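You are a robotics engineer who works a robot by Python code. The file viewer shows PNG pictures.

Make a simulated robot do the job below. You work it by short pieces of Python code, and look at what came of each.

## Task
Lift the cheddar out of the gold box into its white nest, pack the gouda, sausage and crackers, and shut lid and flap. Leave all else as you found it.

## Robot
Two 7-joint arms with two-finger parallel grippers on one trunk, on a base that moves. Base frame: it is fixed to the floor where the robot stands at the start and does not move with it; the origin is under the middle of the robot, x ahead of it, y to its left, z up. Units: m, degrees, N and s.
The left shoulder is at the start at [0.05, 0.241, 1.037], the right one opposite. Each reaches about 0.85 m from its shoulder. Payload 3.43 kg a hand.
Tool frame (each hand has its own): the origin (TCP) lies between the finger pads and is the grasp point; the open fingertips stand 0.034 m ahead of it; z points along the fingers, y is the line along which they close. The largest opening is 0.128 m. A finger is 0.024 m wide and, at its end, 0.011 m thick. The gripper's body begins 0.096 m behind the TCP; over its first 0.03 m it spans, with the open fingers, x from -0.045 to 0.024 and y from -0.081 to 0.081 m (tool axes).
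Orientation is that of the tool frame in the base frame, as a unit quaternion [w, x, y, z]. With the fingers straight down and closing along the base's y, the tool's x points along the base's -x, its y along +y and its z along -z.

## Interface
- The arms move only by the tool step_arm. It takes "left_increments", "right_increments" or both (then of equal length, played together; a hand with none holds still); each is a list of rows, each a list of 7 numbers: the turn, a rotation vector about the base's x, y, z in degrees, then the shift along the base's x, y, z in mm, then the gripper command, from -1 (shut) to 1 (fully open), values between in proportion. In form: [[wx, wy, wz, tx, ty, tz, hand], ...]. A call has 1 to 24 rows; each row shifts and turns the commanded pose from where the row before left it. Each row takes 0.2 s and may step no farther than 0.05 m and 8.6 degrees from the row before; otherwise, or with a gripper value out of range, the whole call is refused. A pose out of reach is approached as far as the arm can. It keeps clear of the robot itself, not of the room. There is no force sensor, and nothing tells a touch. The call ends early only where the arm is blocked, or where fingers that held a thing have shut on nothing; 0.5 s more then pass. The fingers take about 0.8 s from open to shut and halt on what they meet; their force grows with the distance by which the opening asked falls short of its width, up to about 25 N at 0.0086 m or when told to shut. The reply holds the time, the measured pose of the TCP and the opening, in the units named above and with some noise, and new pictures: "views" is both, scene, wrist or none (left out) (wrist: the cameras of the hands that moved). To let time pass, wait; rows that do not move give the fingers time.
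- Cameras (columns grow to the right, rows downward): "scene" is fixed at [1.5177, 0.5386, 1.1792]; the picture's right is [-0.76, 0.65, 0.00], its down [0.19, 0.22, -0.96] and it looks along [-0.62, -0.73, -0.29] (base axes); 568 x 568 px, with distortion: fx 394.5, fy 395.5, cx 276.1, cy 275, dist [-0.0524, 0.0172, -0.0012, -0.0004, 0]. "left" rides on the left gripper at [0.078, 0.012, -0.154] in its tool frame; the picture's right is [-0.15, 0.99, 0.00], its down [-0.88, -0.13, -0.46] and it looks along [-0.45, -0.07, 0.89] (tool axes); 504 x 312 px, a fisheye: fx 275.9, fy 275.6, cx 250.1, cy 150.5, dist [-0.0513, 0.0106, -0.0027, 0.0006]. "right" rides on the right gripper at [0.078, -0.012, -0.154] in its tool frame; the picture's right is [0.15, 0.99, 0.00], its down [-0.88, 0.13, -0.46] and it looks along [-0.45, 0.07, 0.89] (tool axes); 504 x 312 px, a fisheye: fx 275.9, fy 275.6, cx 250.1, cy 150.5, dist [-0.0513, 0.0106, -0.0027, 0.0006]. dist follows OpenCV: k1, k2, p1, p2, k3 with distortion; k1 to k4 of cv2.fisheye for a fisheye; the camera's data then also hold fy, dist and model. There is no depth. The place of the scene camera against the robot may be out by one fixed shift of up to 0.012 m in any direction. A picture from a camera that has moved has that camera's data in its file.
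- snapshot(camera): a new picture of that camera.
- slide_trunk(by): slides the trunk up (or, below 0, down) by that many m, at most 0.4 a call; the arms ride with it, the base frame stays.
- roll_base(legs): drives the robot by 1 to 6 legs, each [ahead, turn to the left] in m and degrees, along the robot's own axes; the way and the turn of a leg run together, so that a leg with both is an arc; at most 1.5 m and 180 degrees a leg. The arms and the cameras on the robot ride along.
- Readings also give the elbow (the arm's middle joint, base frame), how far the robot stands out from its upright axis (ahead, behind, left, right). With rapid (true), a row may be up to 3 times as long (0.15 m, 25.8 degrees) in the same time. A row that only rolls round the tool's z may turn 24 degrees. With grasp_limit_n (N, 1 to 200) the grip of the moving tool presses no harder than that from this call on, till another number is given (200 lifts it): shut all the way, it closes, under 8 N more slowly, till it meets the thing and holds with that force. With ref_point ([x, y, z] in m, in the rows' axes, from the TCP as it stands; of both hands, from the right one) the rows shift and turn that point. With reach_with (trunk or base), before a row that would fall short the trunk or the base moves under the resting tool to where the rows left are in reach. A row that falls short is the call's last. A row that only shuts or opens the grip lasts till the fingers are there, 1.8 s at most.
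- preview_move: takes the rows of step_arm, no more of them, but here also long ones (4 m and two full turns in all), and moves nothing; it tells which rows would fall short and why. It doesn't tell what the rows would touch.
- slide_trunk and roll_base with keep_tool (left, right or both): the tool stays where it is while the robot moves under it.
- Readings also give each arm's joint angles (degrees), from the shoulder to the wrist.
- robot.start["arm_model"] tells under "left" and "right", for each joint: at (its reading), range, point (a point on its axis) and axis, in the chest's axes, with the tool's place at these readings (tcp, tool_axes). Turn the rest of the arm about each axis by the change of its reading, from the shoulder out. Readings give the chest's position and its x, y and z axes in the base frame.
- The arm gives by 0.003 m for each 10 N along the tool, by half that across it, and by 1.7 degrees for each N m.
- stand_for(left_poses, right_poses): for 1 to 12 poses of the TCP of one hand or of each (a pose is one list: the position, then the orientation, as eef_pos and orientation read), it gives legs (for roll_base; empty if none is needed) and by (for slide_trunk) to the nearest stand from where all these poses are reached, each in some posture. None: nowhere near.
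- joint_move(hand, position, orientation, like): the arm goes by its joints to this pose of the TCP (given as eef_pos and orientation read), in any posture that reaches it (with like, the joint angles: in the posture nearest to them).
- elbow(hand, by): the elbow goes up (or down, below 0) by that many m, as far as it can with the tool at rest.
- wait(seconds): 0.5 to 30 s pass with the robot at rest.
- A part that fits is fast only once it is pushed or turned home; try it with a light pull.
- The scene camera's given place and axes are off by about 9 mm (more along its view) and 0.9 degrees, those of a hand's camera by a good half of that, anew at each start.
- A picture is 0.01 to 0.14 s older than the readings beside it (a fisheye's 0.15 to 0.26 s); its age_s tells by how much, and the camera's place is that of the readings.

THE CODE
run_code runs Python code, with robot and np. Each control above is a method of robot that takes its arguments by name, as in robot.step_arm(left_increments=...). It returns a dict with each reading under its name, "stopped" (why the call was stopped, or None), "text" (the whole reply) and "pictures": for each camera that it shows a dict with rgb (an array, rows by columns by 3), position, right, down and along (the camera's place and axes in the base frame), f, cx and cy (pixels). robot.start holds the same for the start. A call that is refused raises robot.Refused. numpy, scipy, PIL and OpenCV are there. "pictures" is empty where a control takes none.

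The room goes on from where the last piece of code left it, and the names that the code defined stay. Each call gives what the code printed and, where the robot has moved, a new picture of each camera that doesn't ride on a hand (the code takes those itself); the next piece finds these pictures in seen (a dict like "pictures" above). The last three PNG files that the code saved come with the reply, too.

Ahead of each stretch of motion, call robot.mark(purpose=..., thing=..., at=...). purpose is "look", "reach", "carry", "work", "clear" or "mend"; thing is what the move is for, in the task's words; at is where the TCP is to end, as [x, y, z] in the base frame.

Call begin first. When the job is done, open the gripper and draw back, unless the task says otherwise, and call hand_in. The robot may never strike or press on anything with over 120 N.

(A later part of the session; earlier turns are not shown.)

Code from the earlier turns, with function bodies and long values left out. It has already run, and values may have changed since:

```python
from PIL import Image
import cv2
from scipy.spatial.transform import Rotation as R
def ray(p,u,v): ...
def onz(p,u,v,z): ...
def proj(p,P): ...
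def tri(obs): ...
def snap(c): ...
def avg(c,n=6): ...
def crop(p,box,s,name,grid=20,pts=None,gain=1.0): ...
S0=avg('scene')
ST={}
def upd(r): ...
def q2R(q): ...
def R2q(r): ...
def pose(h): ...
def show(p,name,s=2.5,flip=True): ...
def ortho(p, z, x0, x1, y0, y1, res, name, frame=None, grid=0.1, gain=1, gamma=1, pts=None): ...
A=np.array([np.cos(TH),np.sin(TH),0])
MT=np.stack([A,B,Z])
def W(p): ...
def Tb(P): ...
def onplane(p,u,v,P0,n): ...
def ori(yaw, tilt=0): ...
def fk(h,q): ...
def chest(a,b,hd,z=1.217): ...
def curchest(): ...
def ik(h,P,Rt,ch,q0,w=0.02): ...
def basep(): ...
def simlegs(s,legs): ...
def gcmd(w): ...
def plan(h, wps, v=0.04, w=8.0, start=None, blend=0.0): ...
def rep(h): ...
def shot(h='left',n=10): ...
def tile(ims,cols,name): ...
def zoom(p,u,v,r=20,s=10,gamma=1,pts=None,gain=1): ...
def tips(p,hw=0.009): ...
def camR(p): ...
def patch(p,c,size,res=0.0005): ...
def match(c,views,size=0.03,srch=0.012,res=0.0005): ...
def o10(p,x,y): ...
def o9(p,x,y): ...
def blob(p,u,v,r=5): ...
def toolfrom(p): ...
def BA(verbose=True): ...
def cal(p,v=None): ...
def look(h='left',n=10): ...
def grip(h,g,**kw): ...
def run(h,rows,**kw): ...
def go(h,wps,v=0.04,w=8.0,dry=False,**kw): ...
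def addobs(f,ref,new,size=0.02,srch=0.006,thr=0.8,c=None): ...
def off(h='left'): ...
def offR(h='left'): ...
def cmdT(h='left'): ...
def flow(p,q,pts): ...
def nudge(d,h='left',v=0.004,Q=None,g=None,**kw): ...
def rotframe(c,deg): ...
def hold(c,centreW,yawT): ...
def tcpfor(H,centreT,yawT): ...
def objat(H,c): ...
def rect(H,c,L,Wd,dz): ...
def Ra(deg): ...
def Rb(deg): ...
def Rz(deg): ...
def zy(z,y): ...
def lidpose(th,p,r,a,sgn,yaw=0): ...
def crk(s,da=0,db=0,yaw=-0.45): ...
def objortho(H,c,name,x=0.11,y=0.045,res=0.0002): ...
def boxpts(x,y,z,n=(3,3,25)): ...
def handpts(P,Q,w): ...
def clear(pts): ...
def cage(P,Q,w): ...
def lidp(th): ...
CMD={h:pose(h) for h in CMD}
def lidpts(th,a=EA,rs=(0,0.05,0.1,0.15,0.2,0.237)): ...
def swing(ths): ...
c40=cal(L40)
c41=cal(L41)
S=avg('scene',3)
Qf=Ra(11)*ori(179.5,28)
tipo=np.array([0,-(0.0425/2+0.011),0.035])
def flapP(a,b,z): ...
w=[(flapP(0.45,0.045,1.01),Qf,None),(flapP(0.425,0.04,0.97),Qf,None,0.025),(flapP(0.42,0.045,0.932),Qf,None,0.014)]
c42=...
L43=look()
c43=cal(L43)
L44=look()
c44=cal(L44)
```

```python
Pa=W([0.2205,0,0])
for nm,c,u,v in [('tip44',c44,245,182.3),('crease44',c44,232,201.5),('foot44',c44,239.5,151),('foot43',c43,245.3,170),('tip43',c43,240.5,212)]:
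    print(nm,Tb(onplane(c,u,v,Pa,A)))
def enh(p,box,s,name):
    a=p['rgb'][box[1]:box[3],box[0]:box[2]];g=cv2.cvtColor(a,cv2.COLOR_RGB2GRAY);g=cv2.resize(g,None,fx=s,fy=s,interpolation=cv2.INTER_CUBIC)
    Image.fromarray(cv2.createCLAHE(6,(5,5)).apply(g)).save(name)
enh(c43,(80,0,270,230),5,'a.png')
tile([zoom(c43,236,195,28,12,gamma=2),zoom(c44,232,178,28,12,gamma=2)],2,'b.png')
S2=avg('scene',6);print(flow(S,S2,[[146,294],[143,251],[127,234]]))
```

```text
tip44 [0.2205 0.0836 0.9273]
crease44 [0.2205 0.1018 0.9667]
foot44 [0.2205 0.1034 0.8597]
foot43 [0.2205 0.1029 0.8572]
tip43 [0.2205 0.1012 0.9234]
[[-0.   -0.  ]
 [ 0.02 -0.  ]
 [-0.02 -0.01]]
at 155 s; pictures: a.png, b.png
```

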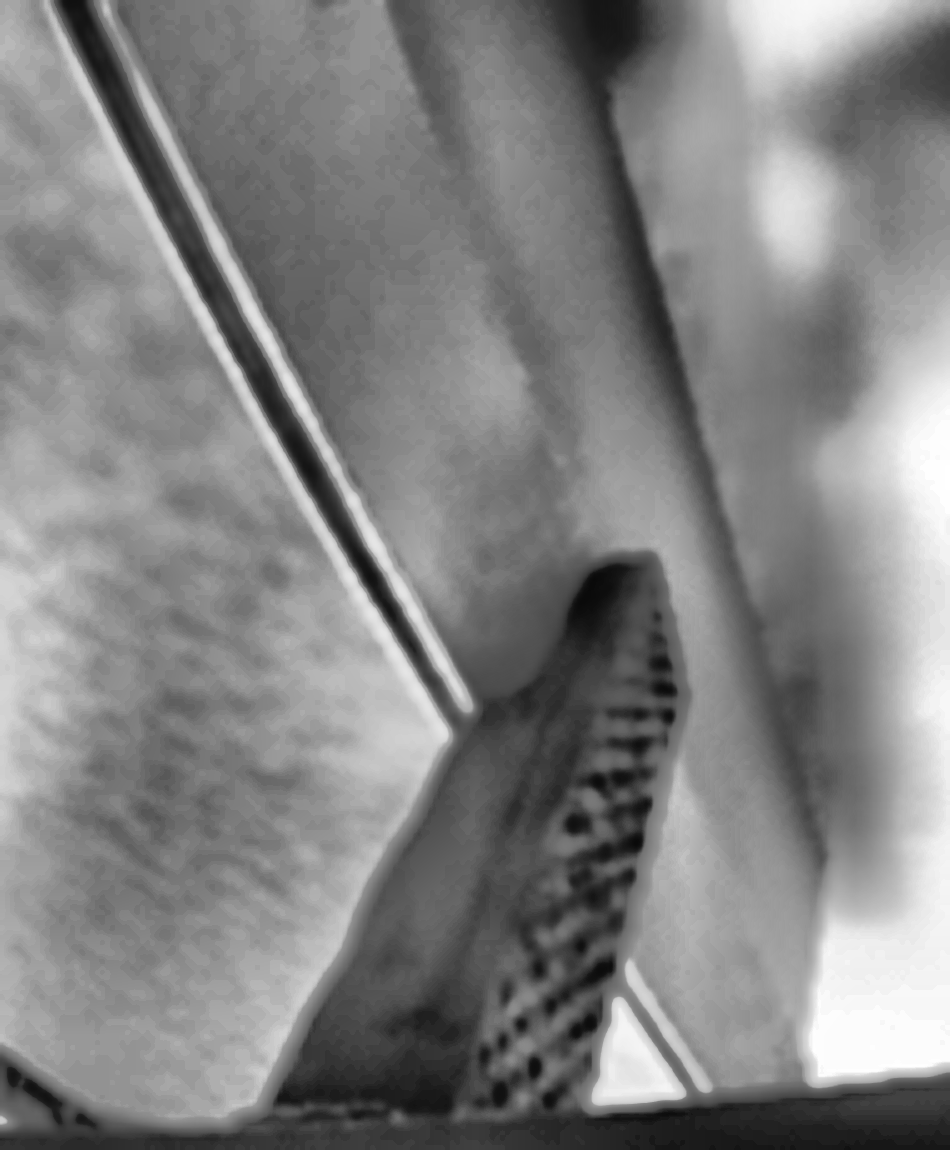

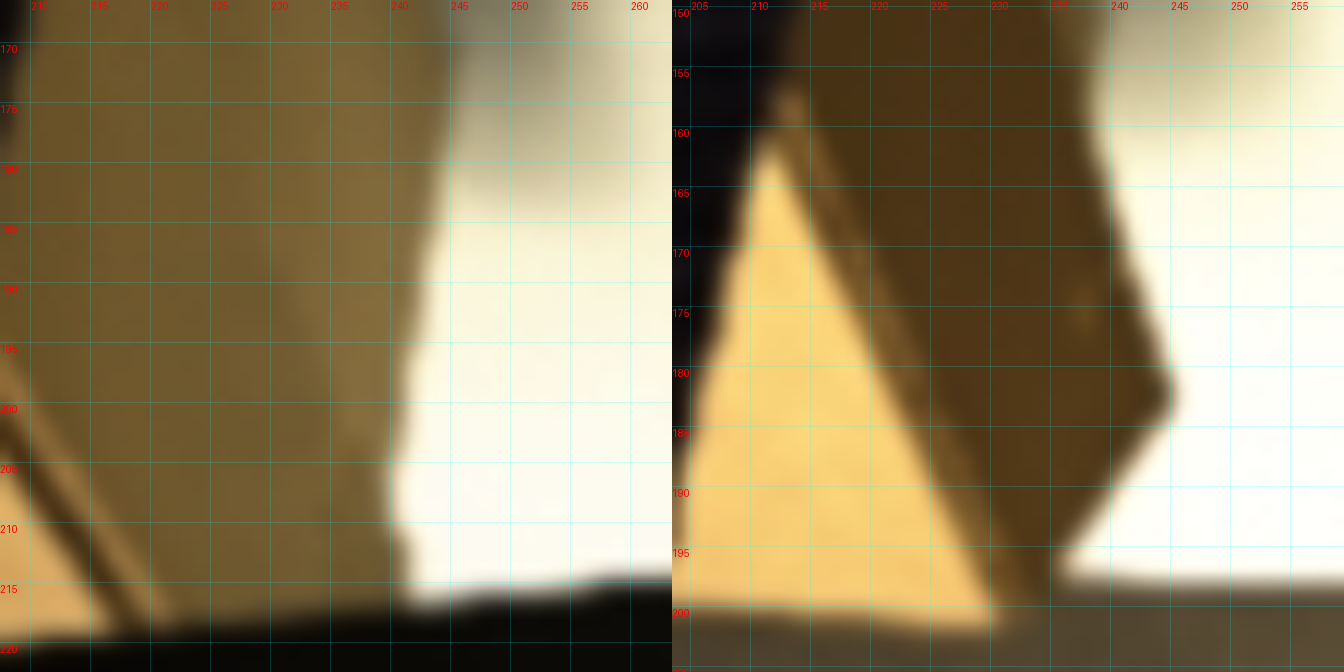

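```python
print('dot',Tb(tri([(c42,87,19.5),(c44,194.5,38.5)])[0]))
robot.mark(purpose='mend',thing='flap',at=list(W(flapP(0.41,0.103,0.933))))
go('left',[(flapP(0.45,0.055,0.975),Qf,None,0.028),(flapP(0.412,0.072,0.936),Qf,None,0.02),(flapP(0.41,0.096,0.934),Qf,None,0.006),(flapP(0.41,0.1030,0.933),Qf,None,0.0018)])
L45=look();c45=cal(L45);print(Tb(c45['tcp']+c45['Q'].apply(tipo)))
S2=avg('scene',6);print(flow(S,S2,[[146,294],[143,251],[127,234]]))
enh(c45,(80,0,270,230),5,'a.png')
tile([zoom(c43,236,195,28,12,gamma=2),zoom(c45,236,195,28,12,gamma=2)],2,'b.png')
```

```text
dot [0.5224 0.0872 0.9314]
left tcp [0.4231 0.0614 0.9558] z [-0.472  0.168 -0.865] y [-0.006 -0.982 -0.188] w 0.042 q [84.0, 68.2, -92.2, 61.3, -89.4, 52.1, -155.6] elb [ 0.82 -0.07  1.2 ] t 158.2
  meas-cmd mm [-3.  -3.9 -1.4] deg [-0.18  0.13  0.21]
left tcp [0.4231 0.0616 0.9559] z [-0.472  0.168 -0.865] y [-0.006 -0.982 -0.188] w 0.0419 q [84.0, 68.2, -92.2, 61.3, -89.4, 52.1, -155.5] elb [ 0.82 -0.07  1.2 ] t 158.7
[0.4072 0.0992 0.932 ]
[[-0.    0.  ]
 [ 0.02  0.02]
 [ 0.    0.02]]
at 159 s; pictures: scene, a.png, b.png
```

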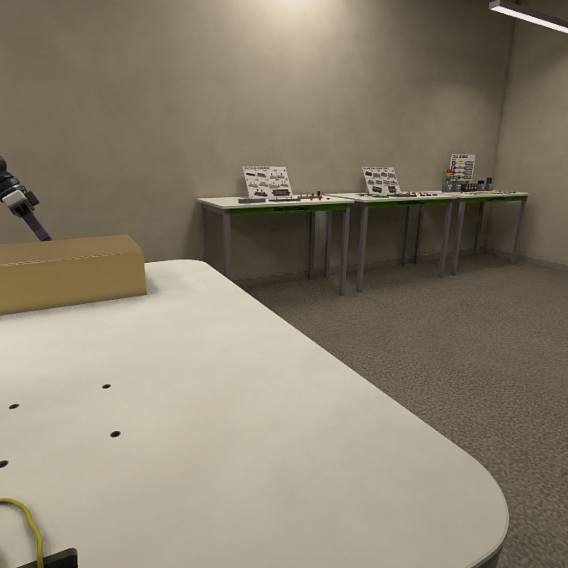

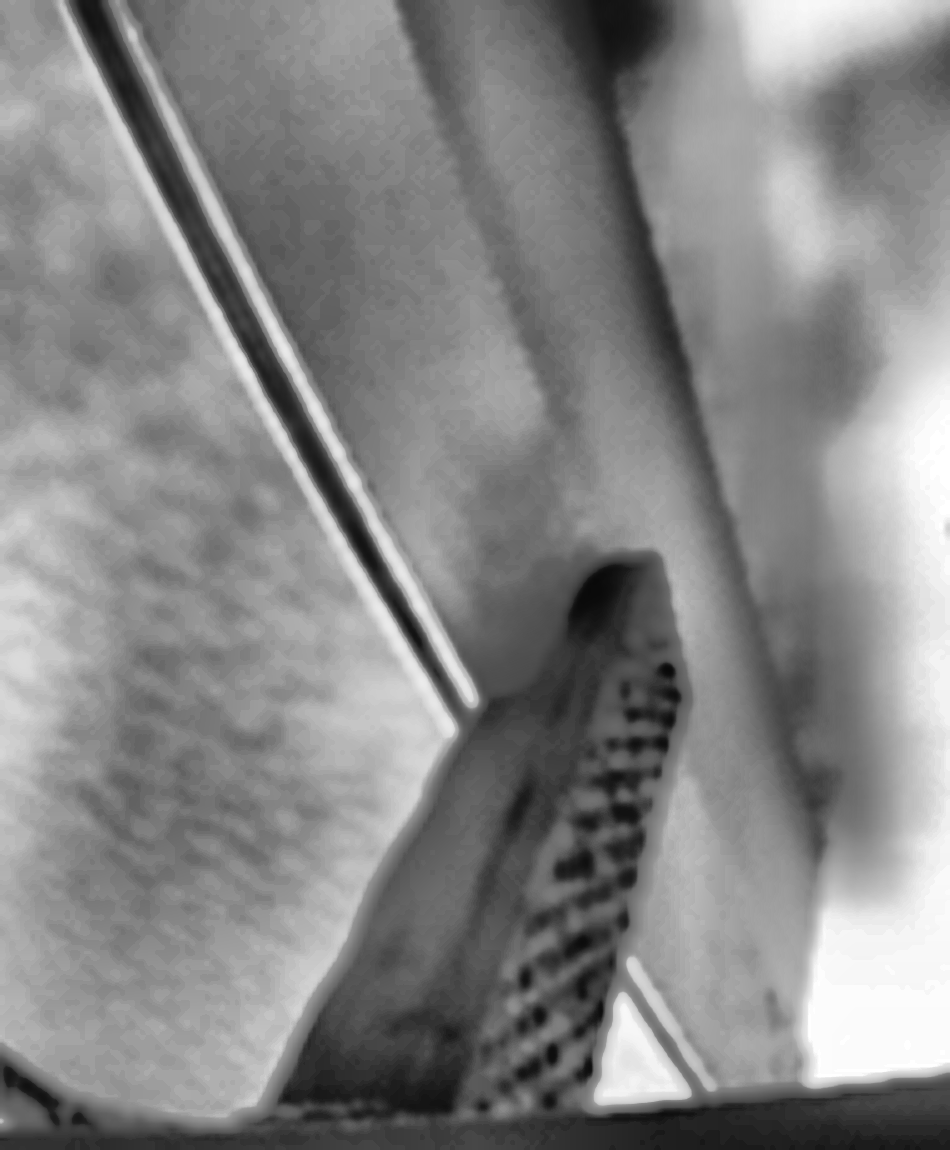

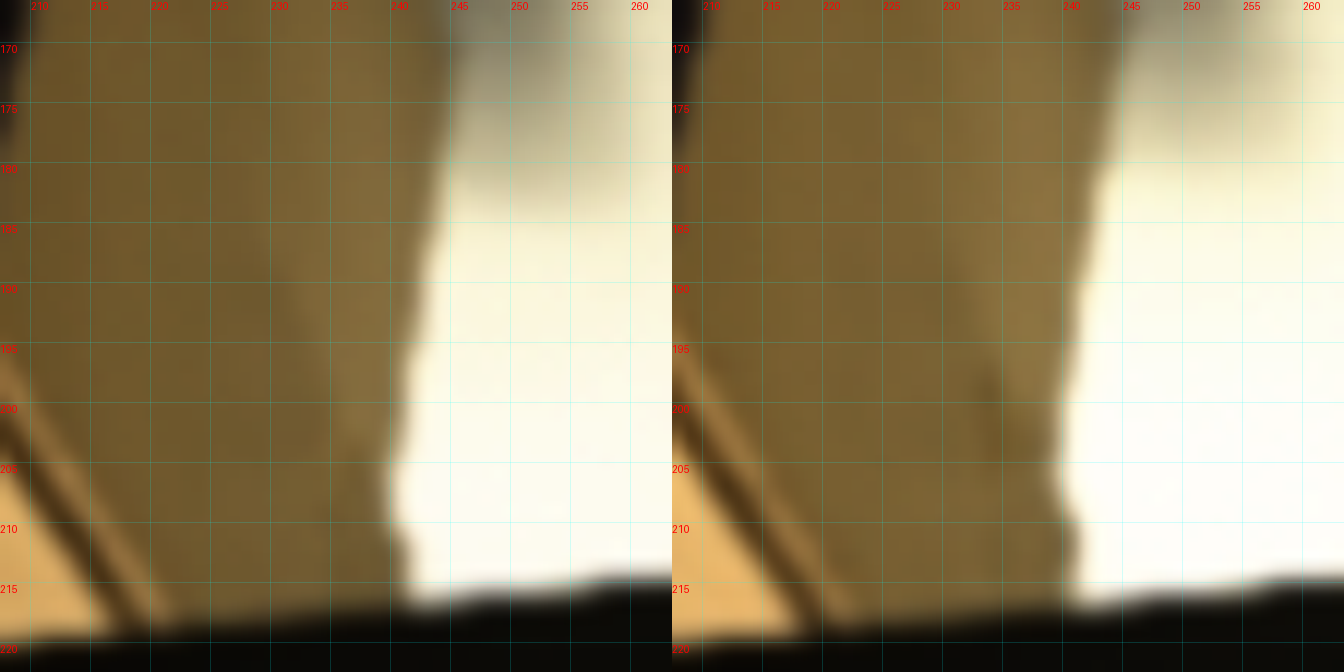

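```python
go('left',[(flapP(0.41,0.084,0.933),Qf,None,0.005)])
L46=look();c46=cal(L46);print(Tb(c46['tcp']+c46['Q'].apply(tipo)))
enh(c46,(80,0,270,230),5,'a.png')
tile([zoom(c45,236,195,28,12,gamma=2),zoom(c46,230,195,28,12,gamma=2)],2,'b.png')
```

```text
left tcp [0.4245 0.0479 0.9563] z [-0.47   0.175 -0.865] y [-0.009 -0.981 -0.193] w 0.0426 q [83.4, 69.3, -91.6, 60.2, -87.6, 52.0, -158.5] elb [ 0.82 -0.07  1.2 ] t 160.0
  meas-cmd mm [-1.7  1.6 -0.9] deg [0.14 0.07 0.  ]
left tcp [0.4237 0.0469 0.9564] z [-0.47   0.173 -0.865] y [-0.008 -0.981 -0.191] w 0.0426 q [83.4, 69.2, -91.5, 60.0, -87.5, 52.0, -158.7] elb [ 0.82 -0.07  1.2 ] t 160.6
[0.4069 0.0855 0.9319]
at 161 s; pictures: scene, a.png, b.png
```

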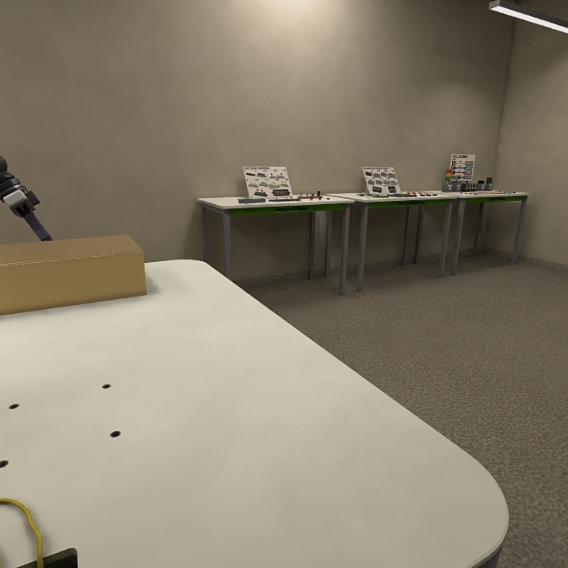

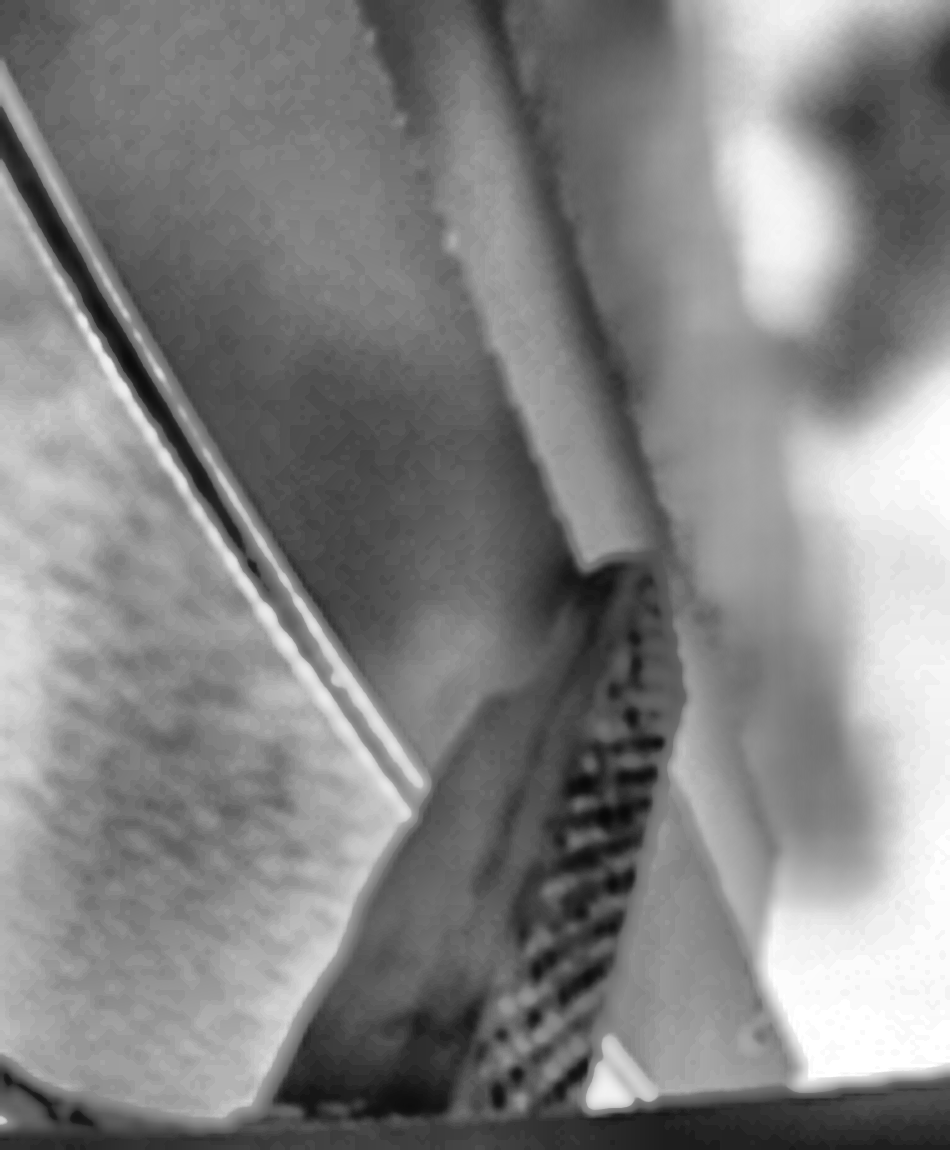

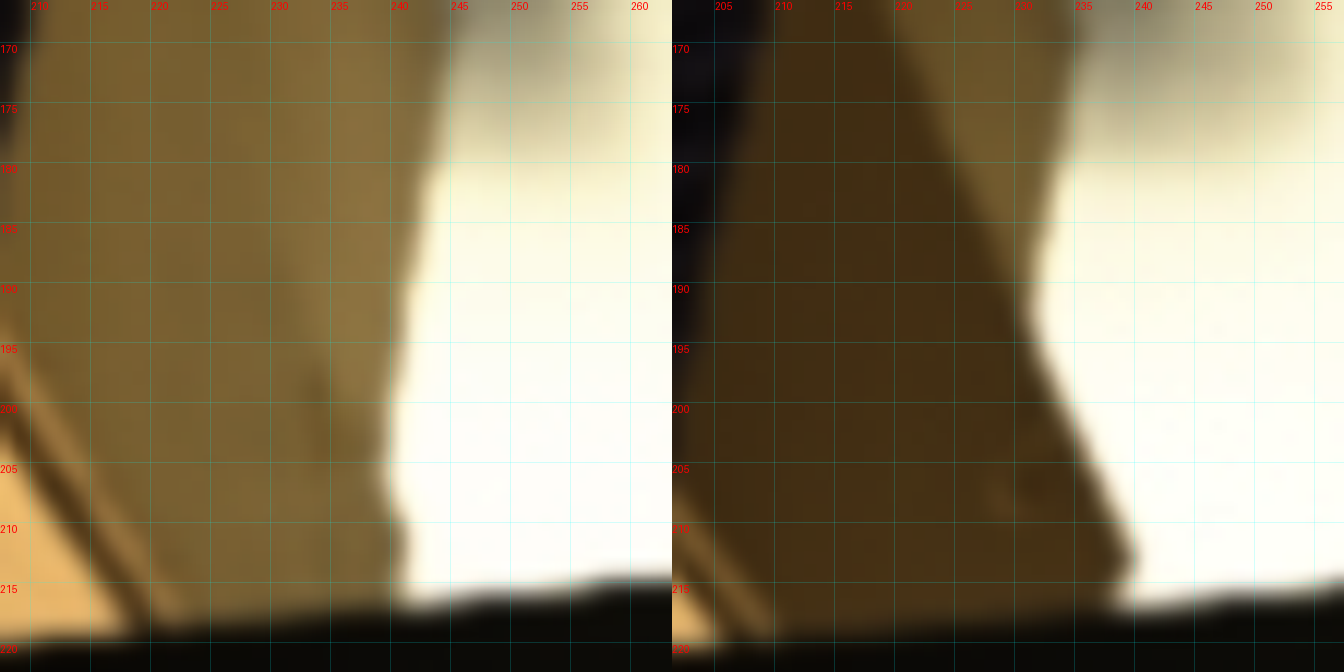

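```python
Qf_old=Qf
def tipP(Q,a,b,z): return Tb(W([a,b,z])-Q.apply(tipo))
Qd=Ra(22)*ori(179.5,4)
robot.mark(purpose='mend',thing='flap',at=list(W(tipP(Qd,0.523,0.1,0.93))))
w=[(tipP(Qf,0.415,0.072,0.934),Qf,None,0.015),(tipP(Qd,0.524,0.074,0.931),Qd,None,0.022),(tipP(Qd,0.524,0.094,0.931),Qd,None,0.005),(tipP(Qd,0.524,0.0985,0.9305),Qd,None,0.0016)]
if go('left',w) is not None:
    L47=look();c47=cal(L47);print(Tb(c47['tcp']+c47['Q'].apply(tipo)),Tb(c47['position']))
    crop(c47,(0,0,504,240),2.5,'l.png');crop(c47,(100,0,280,160),6,'a.png')
```

```text
left tcp [0.5243 0.0559 0.9494] z [-0.066  0.376 -0.924] y [-0.007 -0.927 -0.376] w 0.0426 q [78.2, 72.6, -82.5, 58.6, -70.2, 76.3, -168.7] elb [ 0.84 -0.09  1.2 ] t 163.3
  meas-cmd mm [-1.8  0.4 -1.4] deg [ 0.09 -0.24 -0.  ]
left tcp [0.524  0.0558 0.9494] z [-0.066  0.376 -0.924] y [-0.007 -0.927 -0.376] w 0.0426 q [78.2, 72.5, -82.4, 58.5, -70.2, 76.3, -168.8] elb [ 0.83 -0.09  1.19] t 163.8
[0.5217 0.0992 0.9295] [ 0.6028 -0.0136  1.0798]
at 164 s; pictures: scene, l.png, a.png
```

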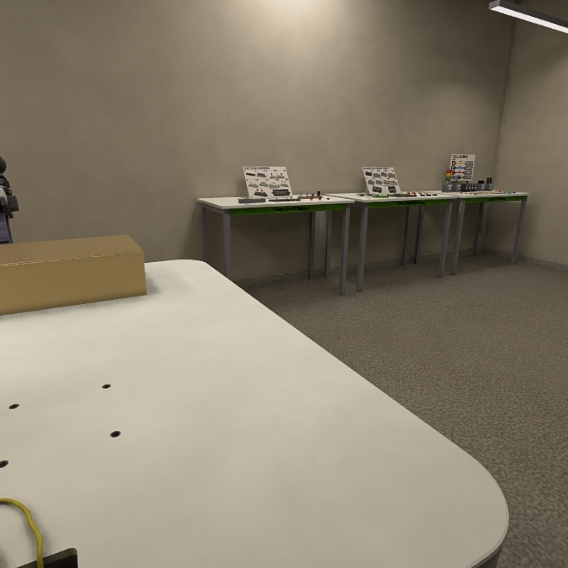

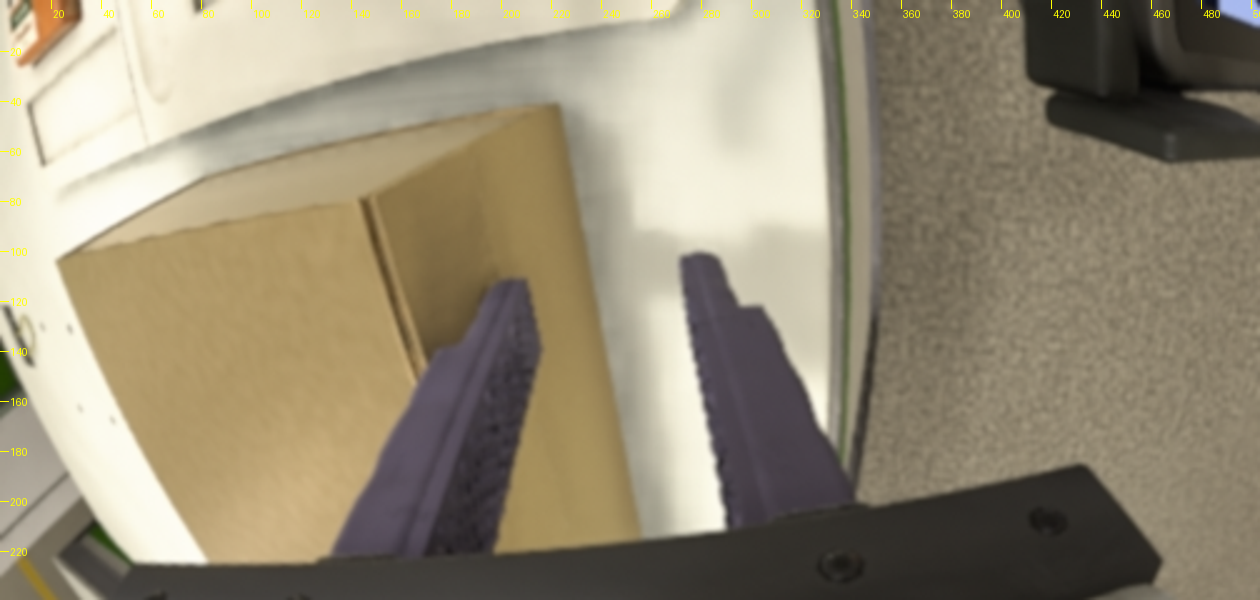

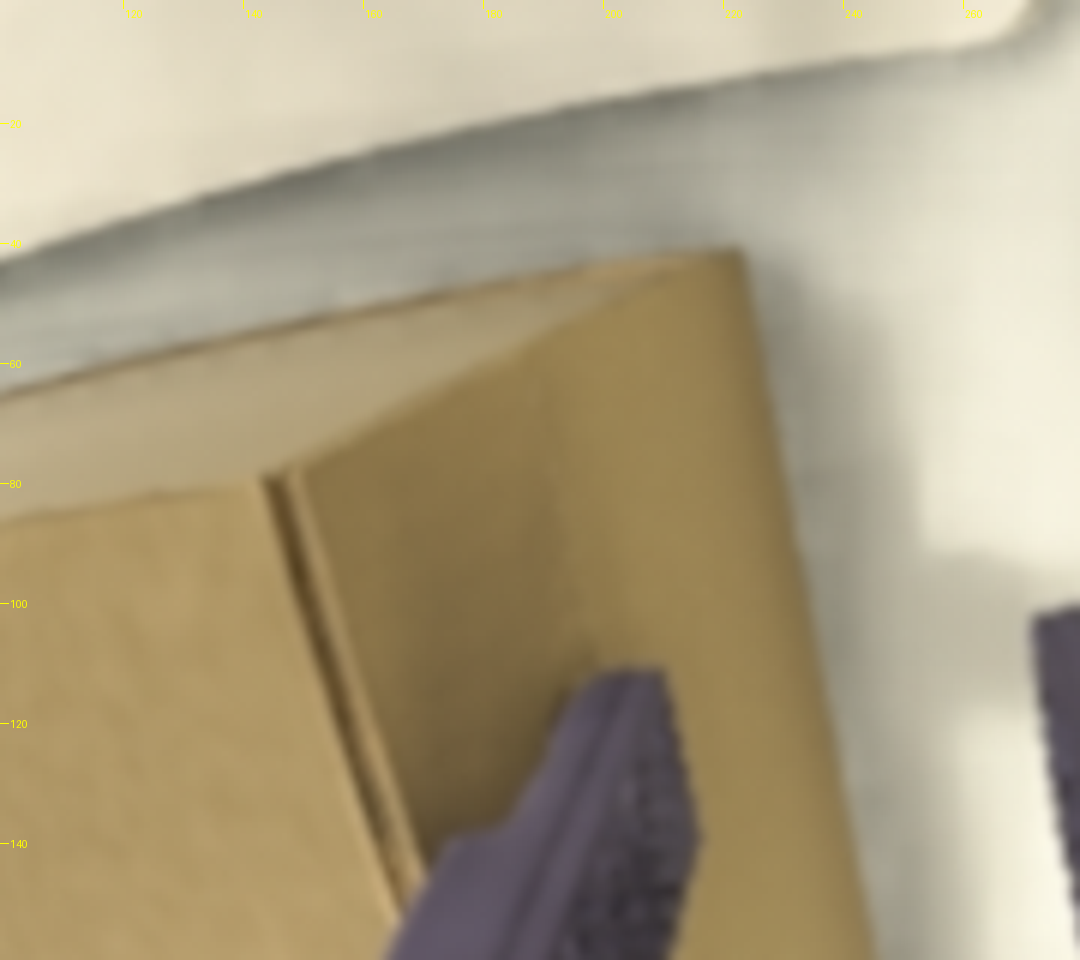

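```python
go('left',[(tipP(Qd,0.524,0.1035,0.930),Qd,None,0.0013)])
L48=look();c48=cal(L48);print(Tb(c48['tcp']+c48['Q'].apply(tipo)))
S2=avg('scene',6);print(flow(S,S2,[[146,294],[143,251],[127,234]]))
def wallortho(c,b,name=None,a0=0.48,a1=0.59,res=0.0002):
    return ortho(c,0,a0,a1,0.85,0.98,res,name,frame=lambda P:W(np.stack([P[:,0],np.full(len(P),b),P[:,1]],1)),grid=0.01,gain=1.35,gamma=2.2)
tile([wallortho(c47,0.0995),wallortho(c48,0.0995)],2,'a.png')
```

```text
left tcp [0.5243 0.0586 0.9489] z [-0.068  0.373 -0.925] y [-0.007 -0.928 -0.374] w 0.0418 q [78.3, 72.4, -82.4, 59.1, -70.5, 76.1, -168.0] elb [ 0.83 -0.09  1.19] t 164.9
  meas-cmd mm [-1.9 -1.9 -1.4] deg [-0.05 -0.14  0.03]
left tcp [0.5243 0.0586 0.9489] z [-0.068  0.373 -0.925] y [-0.007 -0.928 -0.374] w 0.0421 q [78.3, 72.4, -82.4, 59.1, -70.5, 76.1, -168.1] elb [ 0.83 -0.09  1.19] t 165.4
[0.5225 0.1013 0.9284]
[[ 0.27 -0.06]
 [ 0.24 -0.2 ]
 [-0.02 -0.03]]
at 165 s; pictures: scene, a.png
```

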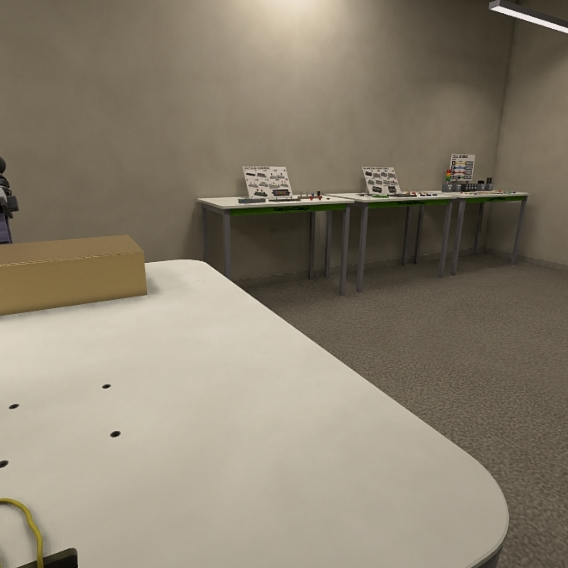

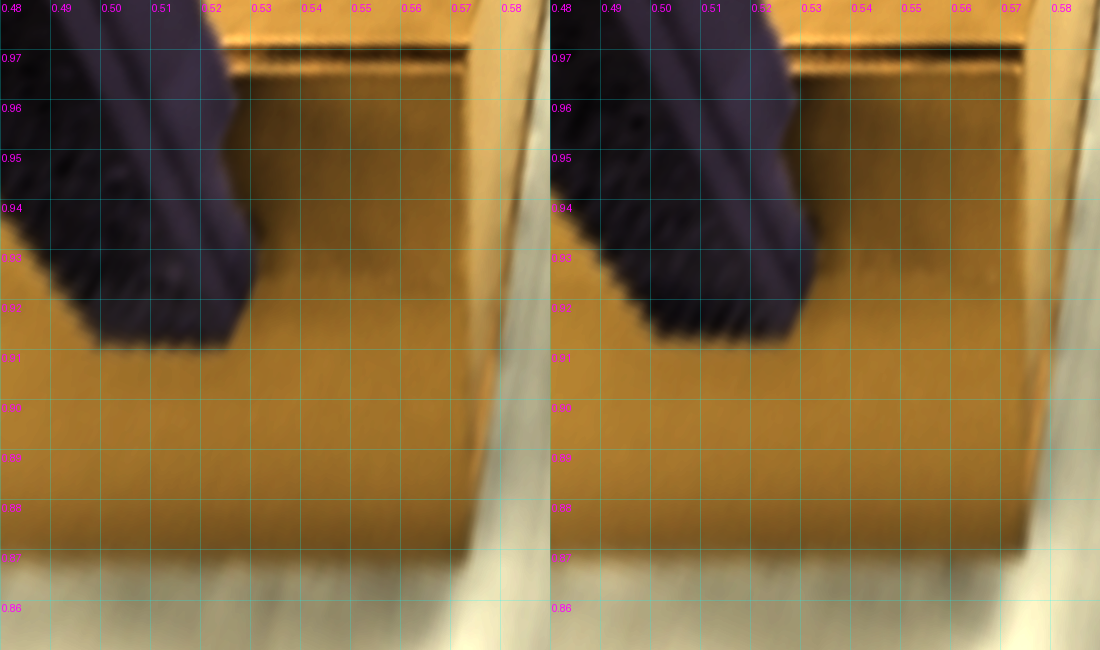

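```python
go('left',[(tipP(Qd,0.524,0.083,0.930),Qd,None,0.0045)])
L49=look();c49=cal(L49);print(Tb(c49['tcp']+c49['Q'].apply(tipo)))
tile([wallortho(c48,0.0995),wallortho(c49,0.0995)],2,'a.png');crop(c49,(0,0,504,240),2.5,'l.png')
```

```text
left tcp [0.5237 0.0396 0.9485] z [-0.068  0.377 -0.924] y [-0.006 -0.926 -0.378] w 0.0427 q [77.6, 73.2, -81.9, 56.6, -69.6, 77.0, -171.3] elb [ 0.84 -0.09  1.19] t 166.8
  meas-cmd mm [-2.4 -0.4 -1.8] deg [ 0.2  -0.13  0.13]
left tcp [0.5237 0.0397 0.9485] z [-0.068  0.375 -0.924] y [-0.006 -0.927 -0.376] w 0.0427 q [77.6, 73.2, -82.0, 56.7, -69.6, 77.0, -171.2] elb [ 0.84 -0.09  1.19] t 167.3
[0.5224 0.0832 0.9282]
at 167 s; pictures: scene, a.png, l.png
```

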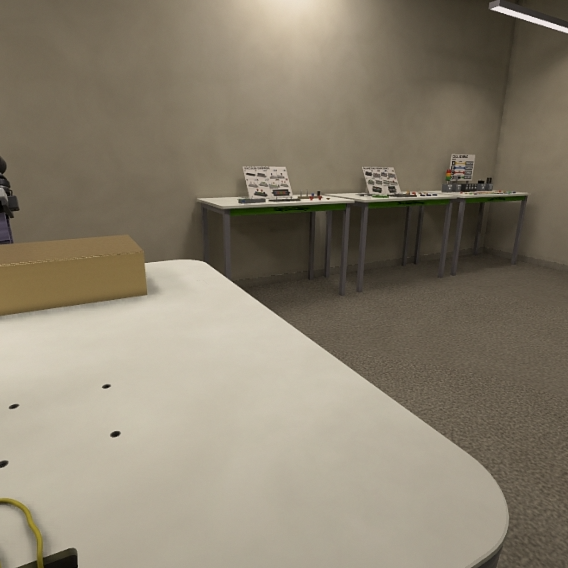

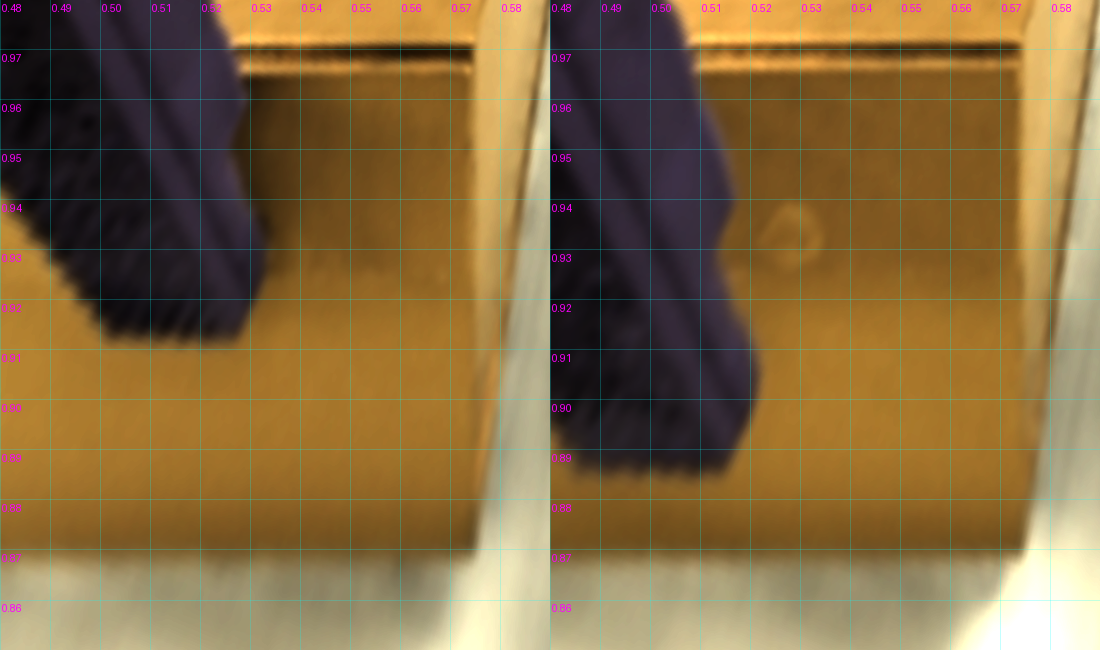

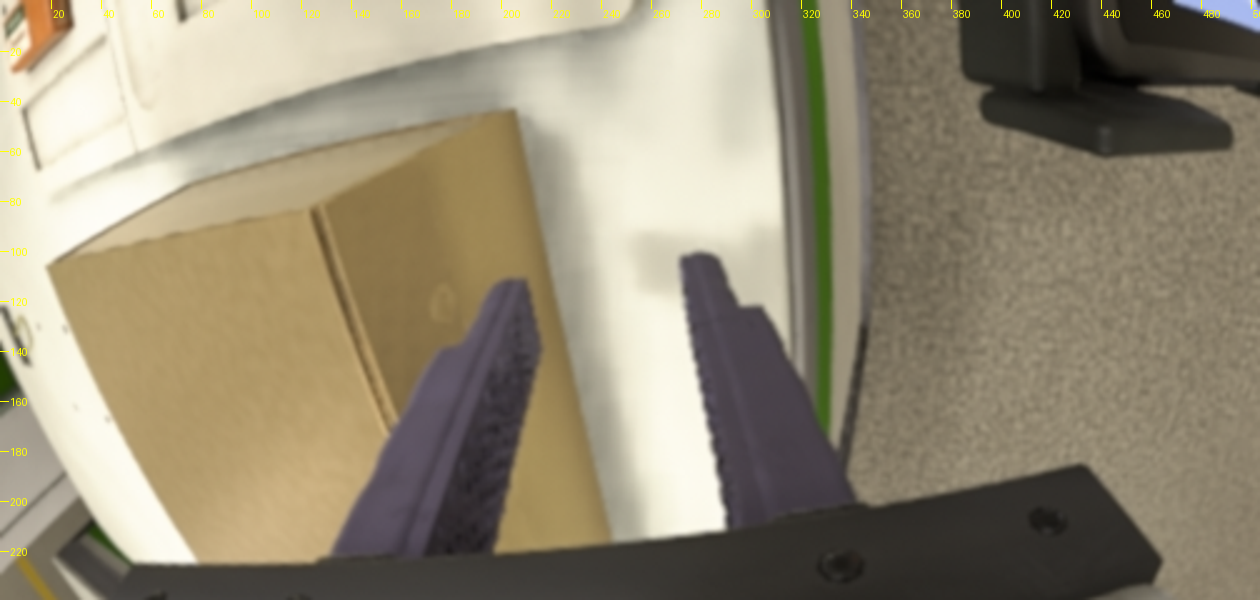

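```python
print('far dot',Tb(tri([(c42,208.5,215),(c44,238,175.5),(c46,230.5,206.5)])[0]))
def lead(Q):
    f=handpts(np.zeros(3),Q,0.0425)[0];k=f[:,1].argmax();hi=f[f[:,2]>f[k,2]+0.015];return f[k],f[k,1]-hi[:,1].max()
b1=basep();q0=np.array(ST['left_joint angles'])
for fw in (0.15,0.12):
  for tilt,ro in [(30,0),(30,-20),(36,-15),(36,-25),(42,-20)]:
    Q=Ra(24)*ori(179.5,tilt)*R.from_euler('z',ro,degrees=True);ld,m=lead(Q);P=np.array([0.268,0.102,0.931])-ld
    q,e,er,el=ik('left',W(P),Q,chest(*simlegs(b1,[[fw,0]])),q0,w=0.05);body=handpts(P,Q,0.0425)[2]
    print(fw,tilt,ro,P.round(3),round(m,4),q.round(),round(e,4),round(er,1),el.round(2),'body over box z',body[body[:,1]>0.095][:,2].min(initial=9).round(3),'min z',body[:,2].min().round(3))
```

```text
far dot [0.2505 0.0889 0.9333]
0.15 30 0 [0.275 0.058 0.951] 0.0069 [  51.   68.  -41.   50.  -90.   56. -172.] 0.0083 4.2 [ 0.71 -0.01  1.15] body over box z 1.049 min z 0.983
0.15 30 -20 [0.285 0.058 0.945] 0.0071 [  50.   66.  -36.   44.  -88.   60. -161.] 0.0002 0.1 [ 0.7  -0.    1.14] body over box z 1.057 min z 0.97
0.15 36 -15 [0.286 0.058 0.945] 0.007 [  37.   69.  -28.   54.  -89.   51. -161.] 0.0001 0.1 [ 0.72 -0.02  1.13] body over box z 1.049 min z 0.962
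0.15 36 -25 [0.291 0.06  0.941] 0.007 [  35.   70.  -28.   56.  -88.   50. -150.] 0.0001 0.0 [ 0.73 -0.03  1.13] body over box z 1.053 min z 0.956
0.15 42 -20 [0.291 0.06  0.941] 0.0071 [  25.   72.  -23.   63.  -88.   40. -150.] 0.0001 0.0 [ 0.75 -0.05  1.13] body over box z 1.043 min z 0.947
0.12 30 0 [0.275 0.058 0.951] 0.0069 [  60.   64.  -51.   43.  -90.   55. -172.] 0.0121 5.6 [ 0.71 -0.    1.15] body over box z 1.049 min z 0.983
0.12 30 -20 [0.285 0.058 0.945] 0.0071 [  63.   58.  -44.   30.  -88.   61. -167.] 0.0003 0.1 [0.7  0.02 1.15] body over box z 1.057 min z 0.97
0.12 36 -15 [0.286 0.058 0.945] 0.007 [  50.   64.  -38.   44.  -89.   52. -165.] 0.0002 0.1 [ 0.72 -0.01  1.13] body over box z 1.049 min z 0.962
0.12 36 -25 [0.291 0.06  0.941] 0.007 [  48.   65.  -38.   46.  -88.   51. -153.] 0.0001 0.0 [ 0.73 -0.02  1.13] body over box z 1.053 min z 0.956
0.12 42 -20 [0.291 0.06  0.941] 0.0071 [  39.   68.  -35.   55.  -88.   41. -153.] 0.0001 0.1 [ 0.75 -0.03  1.13] body over box z 1.043 min z 0.947
at 167 s; pictures: none, as the robot has not moved
```

```python
print(Tb(onz(c44,238,175.5,0.936)),Tb(onz(c44,194.5,38.5,0.936)),Tb(onz(c42,208.5,215,0.943)),Tb(onz(c42,87,19.5,0.943)))
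Qe=Ra(24)*ori(179.5,33)*R.from_euler('z',-24,degrees=True);ld,m=lead(Qe)
def eP(a,b,z): return np.array([a,b,z])-ld
robot.mark(purpose='reach',thing='flap',at=list(W(eP(0.268,0.085,0.933))))
if go('left',[(eP(0.385,0.062,0.94),Qe,None,0.03)]) is not None:
    r=upd(robot.roll_base(legs=[[0.15,0]],keep_tool='left'));print(r['stopped'],r.get('cut short'),basep());CMD={h:pose(h) for h in CMD};rep('left')
    go('left',[(eP(0.27,0.075,0.933),Qe,None,0.03),(eP(0.27,0.107,0.933),Qe,None)],dry=True)
    if go('left',[(eP(0.27,0.075,0.933),Qe,None,0.025)]) is not None:
        L50=look();c50=cal(L50);print(Tb(c50['tcp'])+ld)
        wallortho(c50,0.1005,'a.png',0.2,0.38);crop(c50,(0,0,504,240),2.5,'l.png')
```

```text
[0.2612 0.0881 0.936 ] [0.526  0.0846 0.936 ] [0.2633 0.0773 0.943 ] [0.5261 0.0764 0.943 ]
left tcp [0.4026 0.0183 0.9494] z [-0.543  0.352 -0.762] y [ 0.333 -0.743 -0.58 ] w 0.0427 q [71.1, 69.7, -78.5, 48.3, -67.4, 46.3, -153.4] elb [ 0.83 -0.08  1.18] t 168.7
  meas-cmd mm [-3.  -0.7 -2.3] deg [ 0.42 -0.05 -0.09]
None None [  1.098   0.377 151.6  ]
left tcp [0.4046 0.0186 0.9498] z [-0.543  0.35  -0.763] y [ 0.333 -0.744 -0.579] w 0.0427 q [61.2, 99.4, -82.6, 82.9, -57.4, 34.1, -154.5] elb [ 0.81 -0.1   1.23] t 172.3
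5 rows; PREVIEW: every row is in reach
left tcp [0.2897 0.0339 0.9442] z [-0.543  0.347 -0.765] y [ 0.331 -0.748 -0.575] w 0.0427 q [66.4, 74.2, -75.3, 46.0, -60.8, 48.2, -163.0] elb [ 0.71 -0.03  1.18] t 174.0
  meas-cmd mm [-0.8  1.9 -0.5] deg [-0.   -0.05 -0.22]
left tcp [0.2898 0.0338 0.9446] z [-0.543  0.347 -0.765] y [ 0.331 -0.748 -0.575] w 0.0427 q [66.4, 74.2, -75.3, 46.1, -60.8, 48.1, -162.9] elb [ 0.71 -0.03  1.18] t 174.5
[0.2696 0.0767 0.9332]
at 174 s; pictures: scene, a.png, l.png
```

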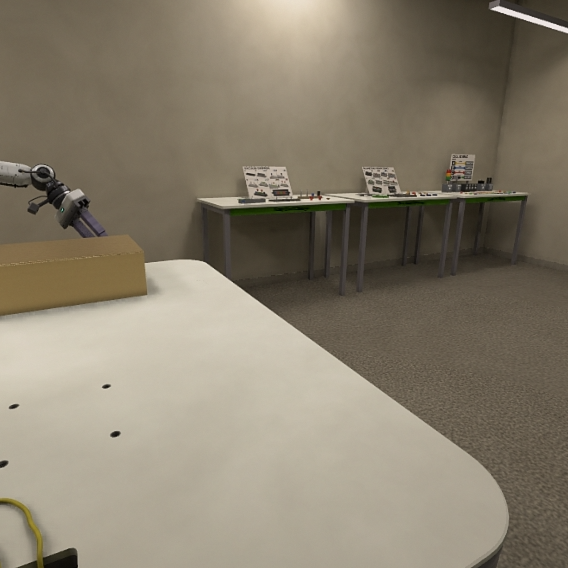

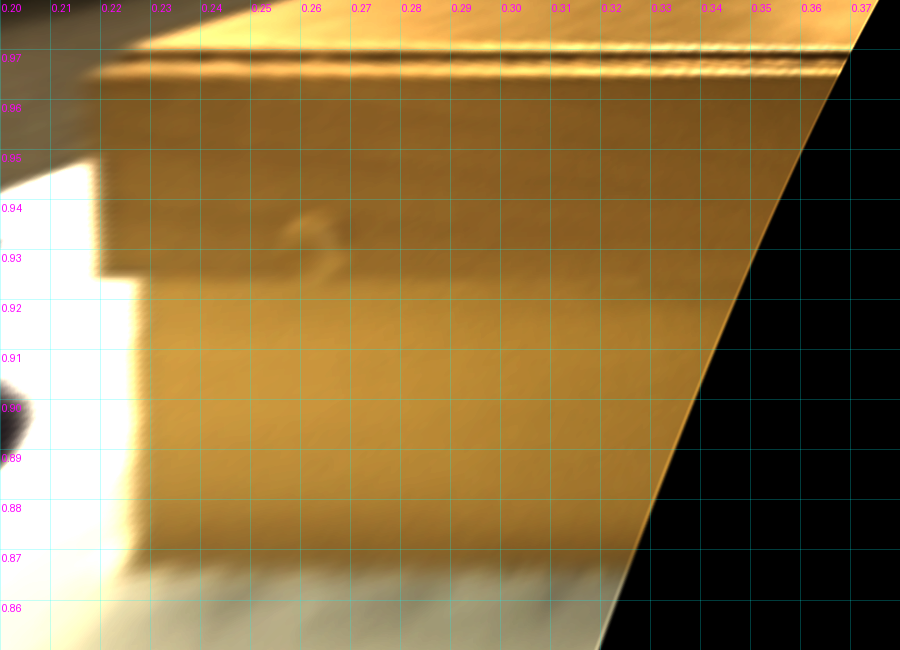

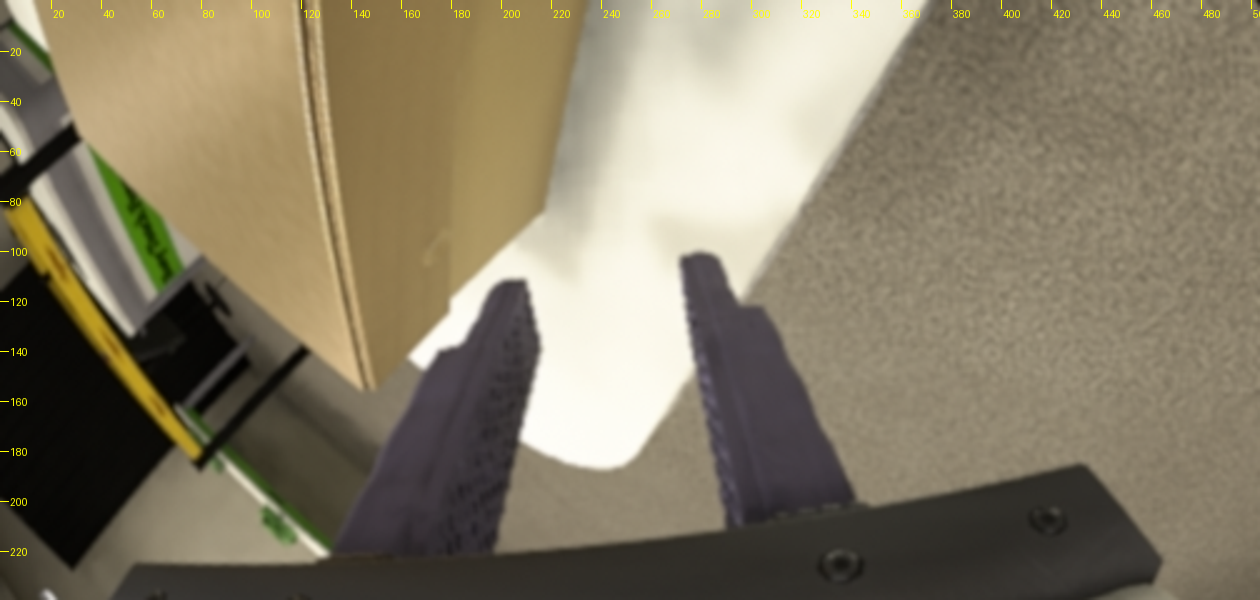

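```python
robot.mark(purpose='work',thing='flap',at=list(W(eP(0.264,0.103,0.931))))
S3=avg('scene',6)
go('left',[(eP(0.265,0.096,0.9315),Qe,None,0.006),(eP(0.265,0.1045,0.931),Qe,None,0.0015)])
L51=look();c51=cal(L51);print(Tb(c51['tcp'])+ld)
S2=avg('scene',6);print(flow(S3,S2,[[146,294],[143,251],[127,234]]))
wallortho(c51,0.1005,'a.png',0.2,0.38)
```

```text
left tcp [0.2843 0.0596 0.9428] z [-0.546  0.341 -0.765] y [ 0.336 -0.748 -0.573] w 0.0422 q [67.3, 73.2, -76.3, 49.2, -64.5, 45.9, -157.6] elb [ 0.71 -0.02  1.18] t 176.6
  meas-cmd mm [-1.2 -1.9  0.1] deg [-0.17  0.02  0.23]
left tcp [0.2843 0.0598 0.9428] z [-0.546  0.341 -0.765] y [ 0.336 -0.748 -0.573] w 0.0422 q [67.2, 73.2, -76.3, 49.2, -64.4, 45.9, -157.6] elb [ 0.71 -0.02  1.18] t 177.1
[0.264  0.1023 0.931 ]
[[-0.01  0.  ]
 [ 0.04  0.03]
 [ 0.02  0.06]]
at 177 s; pictures: scene, a.png
```

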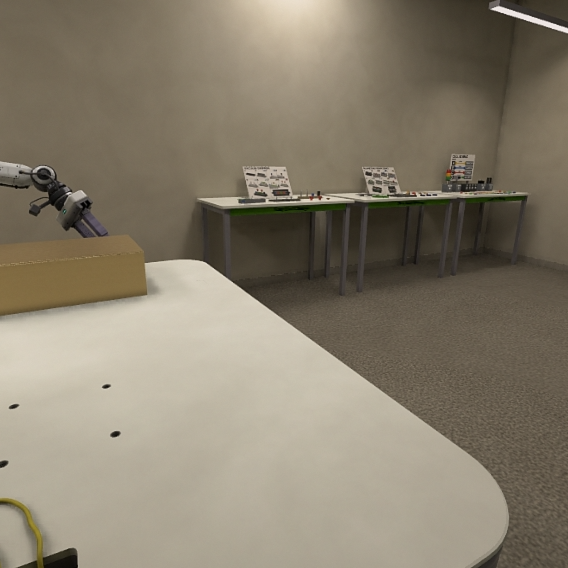

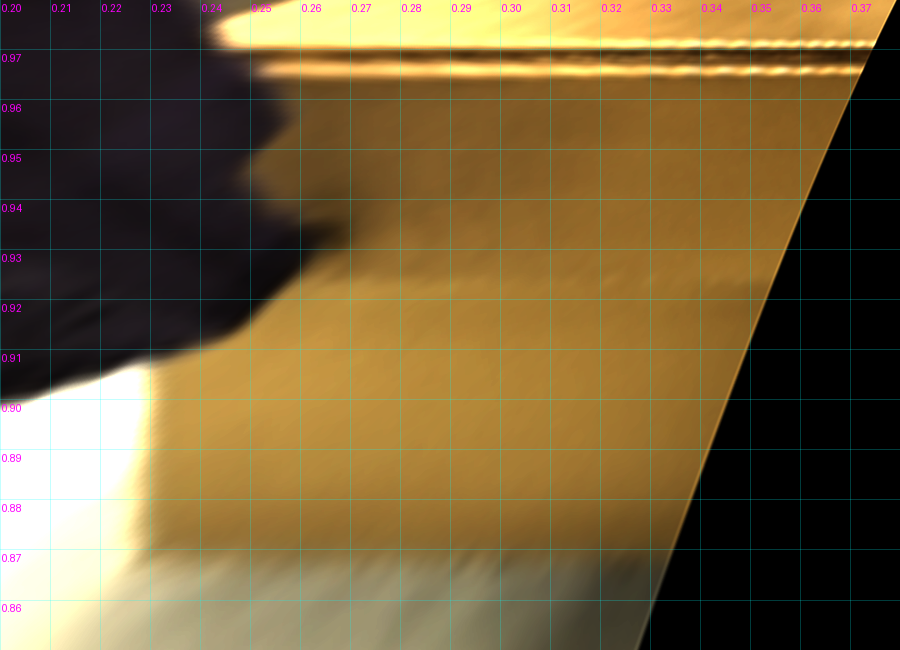

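```python
go('left',[(eP(0.265,0.1065,0.931),Qe,None,0.001)])
robot.mark(purpose='clear',thing='flap',at=list(W([0.54,0.03,1.13])))
Qz=Ra(12)*ori(185,22)
go('left',[(eP(0.27,0.075,0.934),Qe,None,0.011),(eP(0.31,0.06,0.98),Qe,None,0.022),((0.44,0.02,1.075),Qz,0.4,0.03),((0.54,0.03,1.12),Qz,1.0,0.028)],grasp_limit_n=200)
upd(robot.wait(seconds=2));L52=shot();c52=cal(L52);rep('left')
crop(c52,(0,0,504,240),2.5,'l.png');wallortho(c52,0.1005,'a.png',0.19,0.6,0.00035)
S2=avg('scene',6);print(flow(S,S2,[[146,294],[143,251],[127,234]]),flow(S0,S2,[[60,552],[25,510]]))
crop(S2,(0,190,200,330),5,'s.png')
```

```text
left tcp [0.2847 0.0603 0.9425] z [-0.545  0.339 -0.766] y [ 0.337 -0.749 -0.571] w 0.042 q [67.4, 73.1, -76.4, 49.5, -64.9, 45.8, -157.1] elb [ 0.71 -0.02  1.18] t 177.7
  meas-cmd mm [-0.9 -3.2 -0.2] deg [-0.3  -0.05  0.24]
left tcp [0.5396 0.0293 1.1201] z [-0.379  0.157 -0.912] y [ 0.091 -0.974 -0.206] w 0.1277 q [81.5, 113.6, -62.1, 109.8, -81.6, 83.4, -145.4] elb [ 0.89 -0.12  1.24] t 181.2
  meas-cmd mm [-0.4 -0.7  0.1] deg [-0.1   0.33  0.3 ]
left tcp [0.5395 0.0291 1.1204] z [-0.377  0.158 -0.913] y [ 0.089 -0.975 -0.206] w 0.1277 q [81.4, 113.4, -62.0, 109.5, -81.5, 83.6, -145.6] elb [ 0.89 -0.12  1.24] t 183.2
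[[ 0.25  0.24]
 [ 0.12 -0.42]
 [ 0.36  0.39]] [[24.43 11.56]
 [-0.57 -0.79]]
at 183 s; pictures: scene, l.png, a.png, s.png
```

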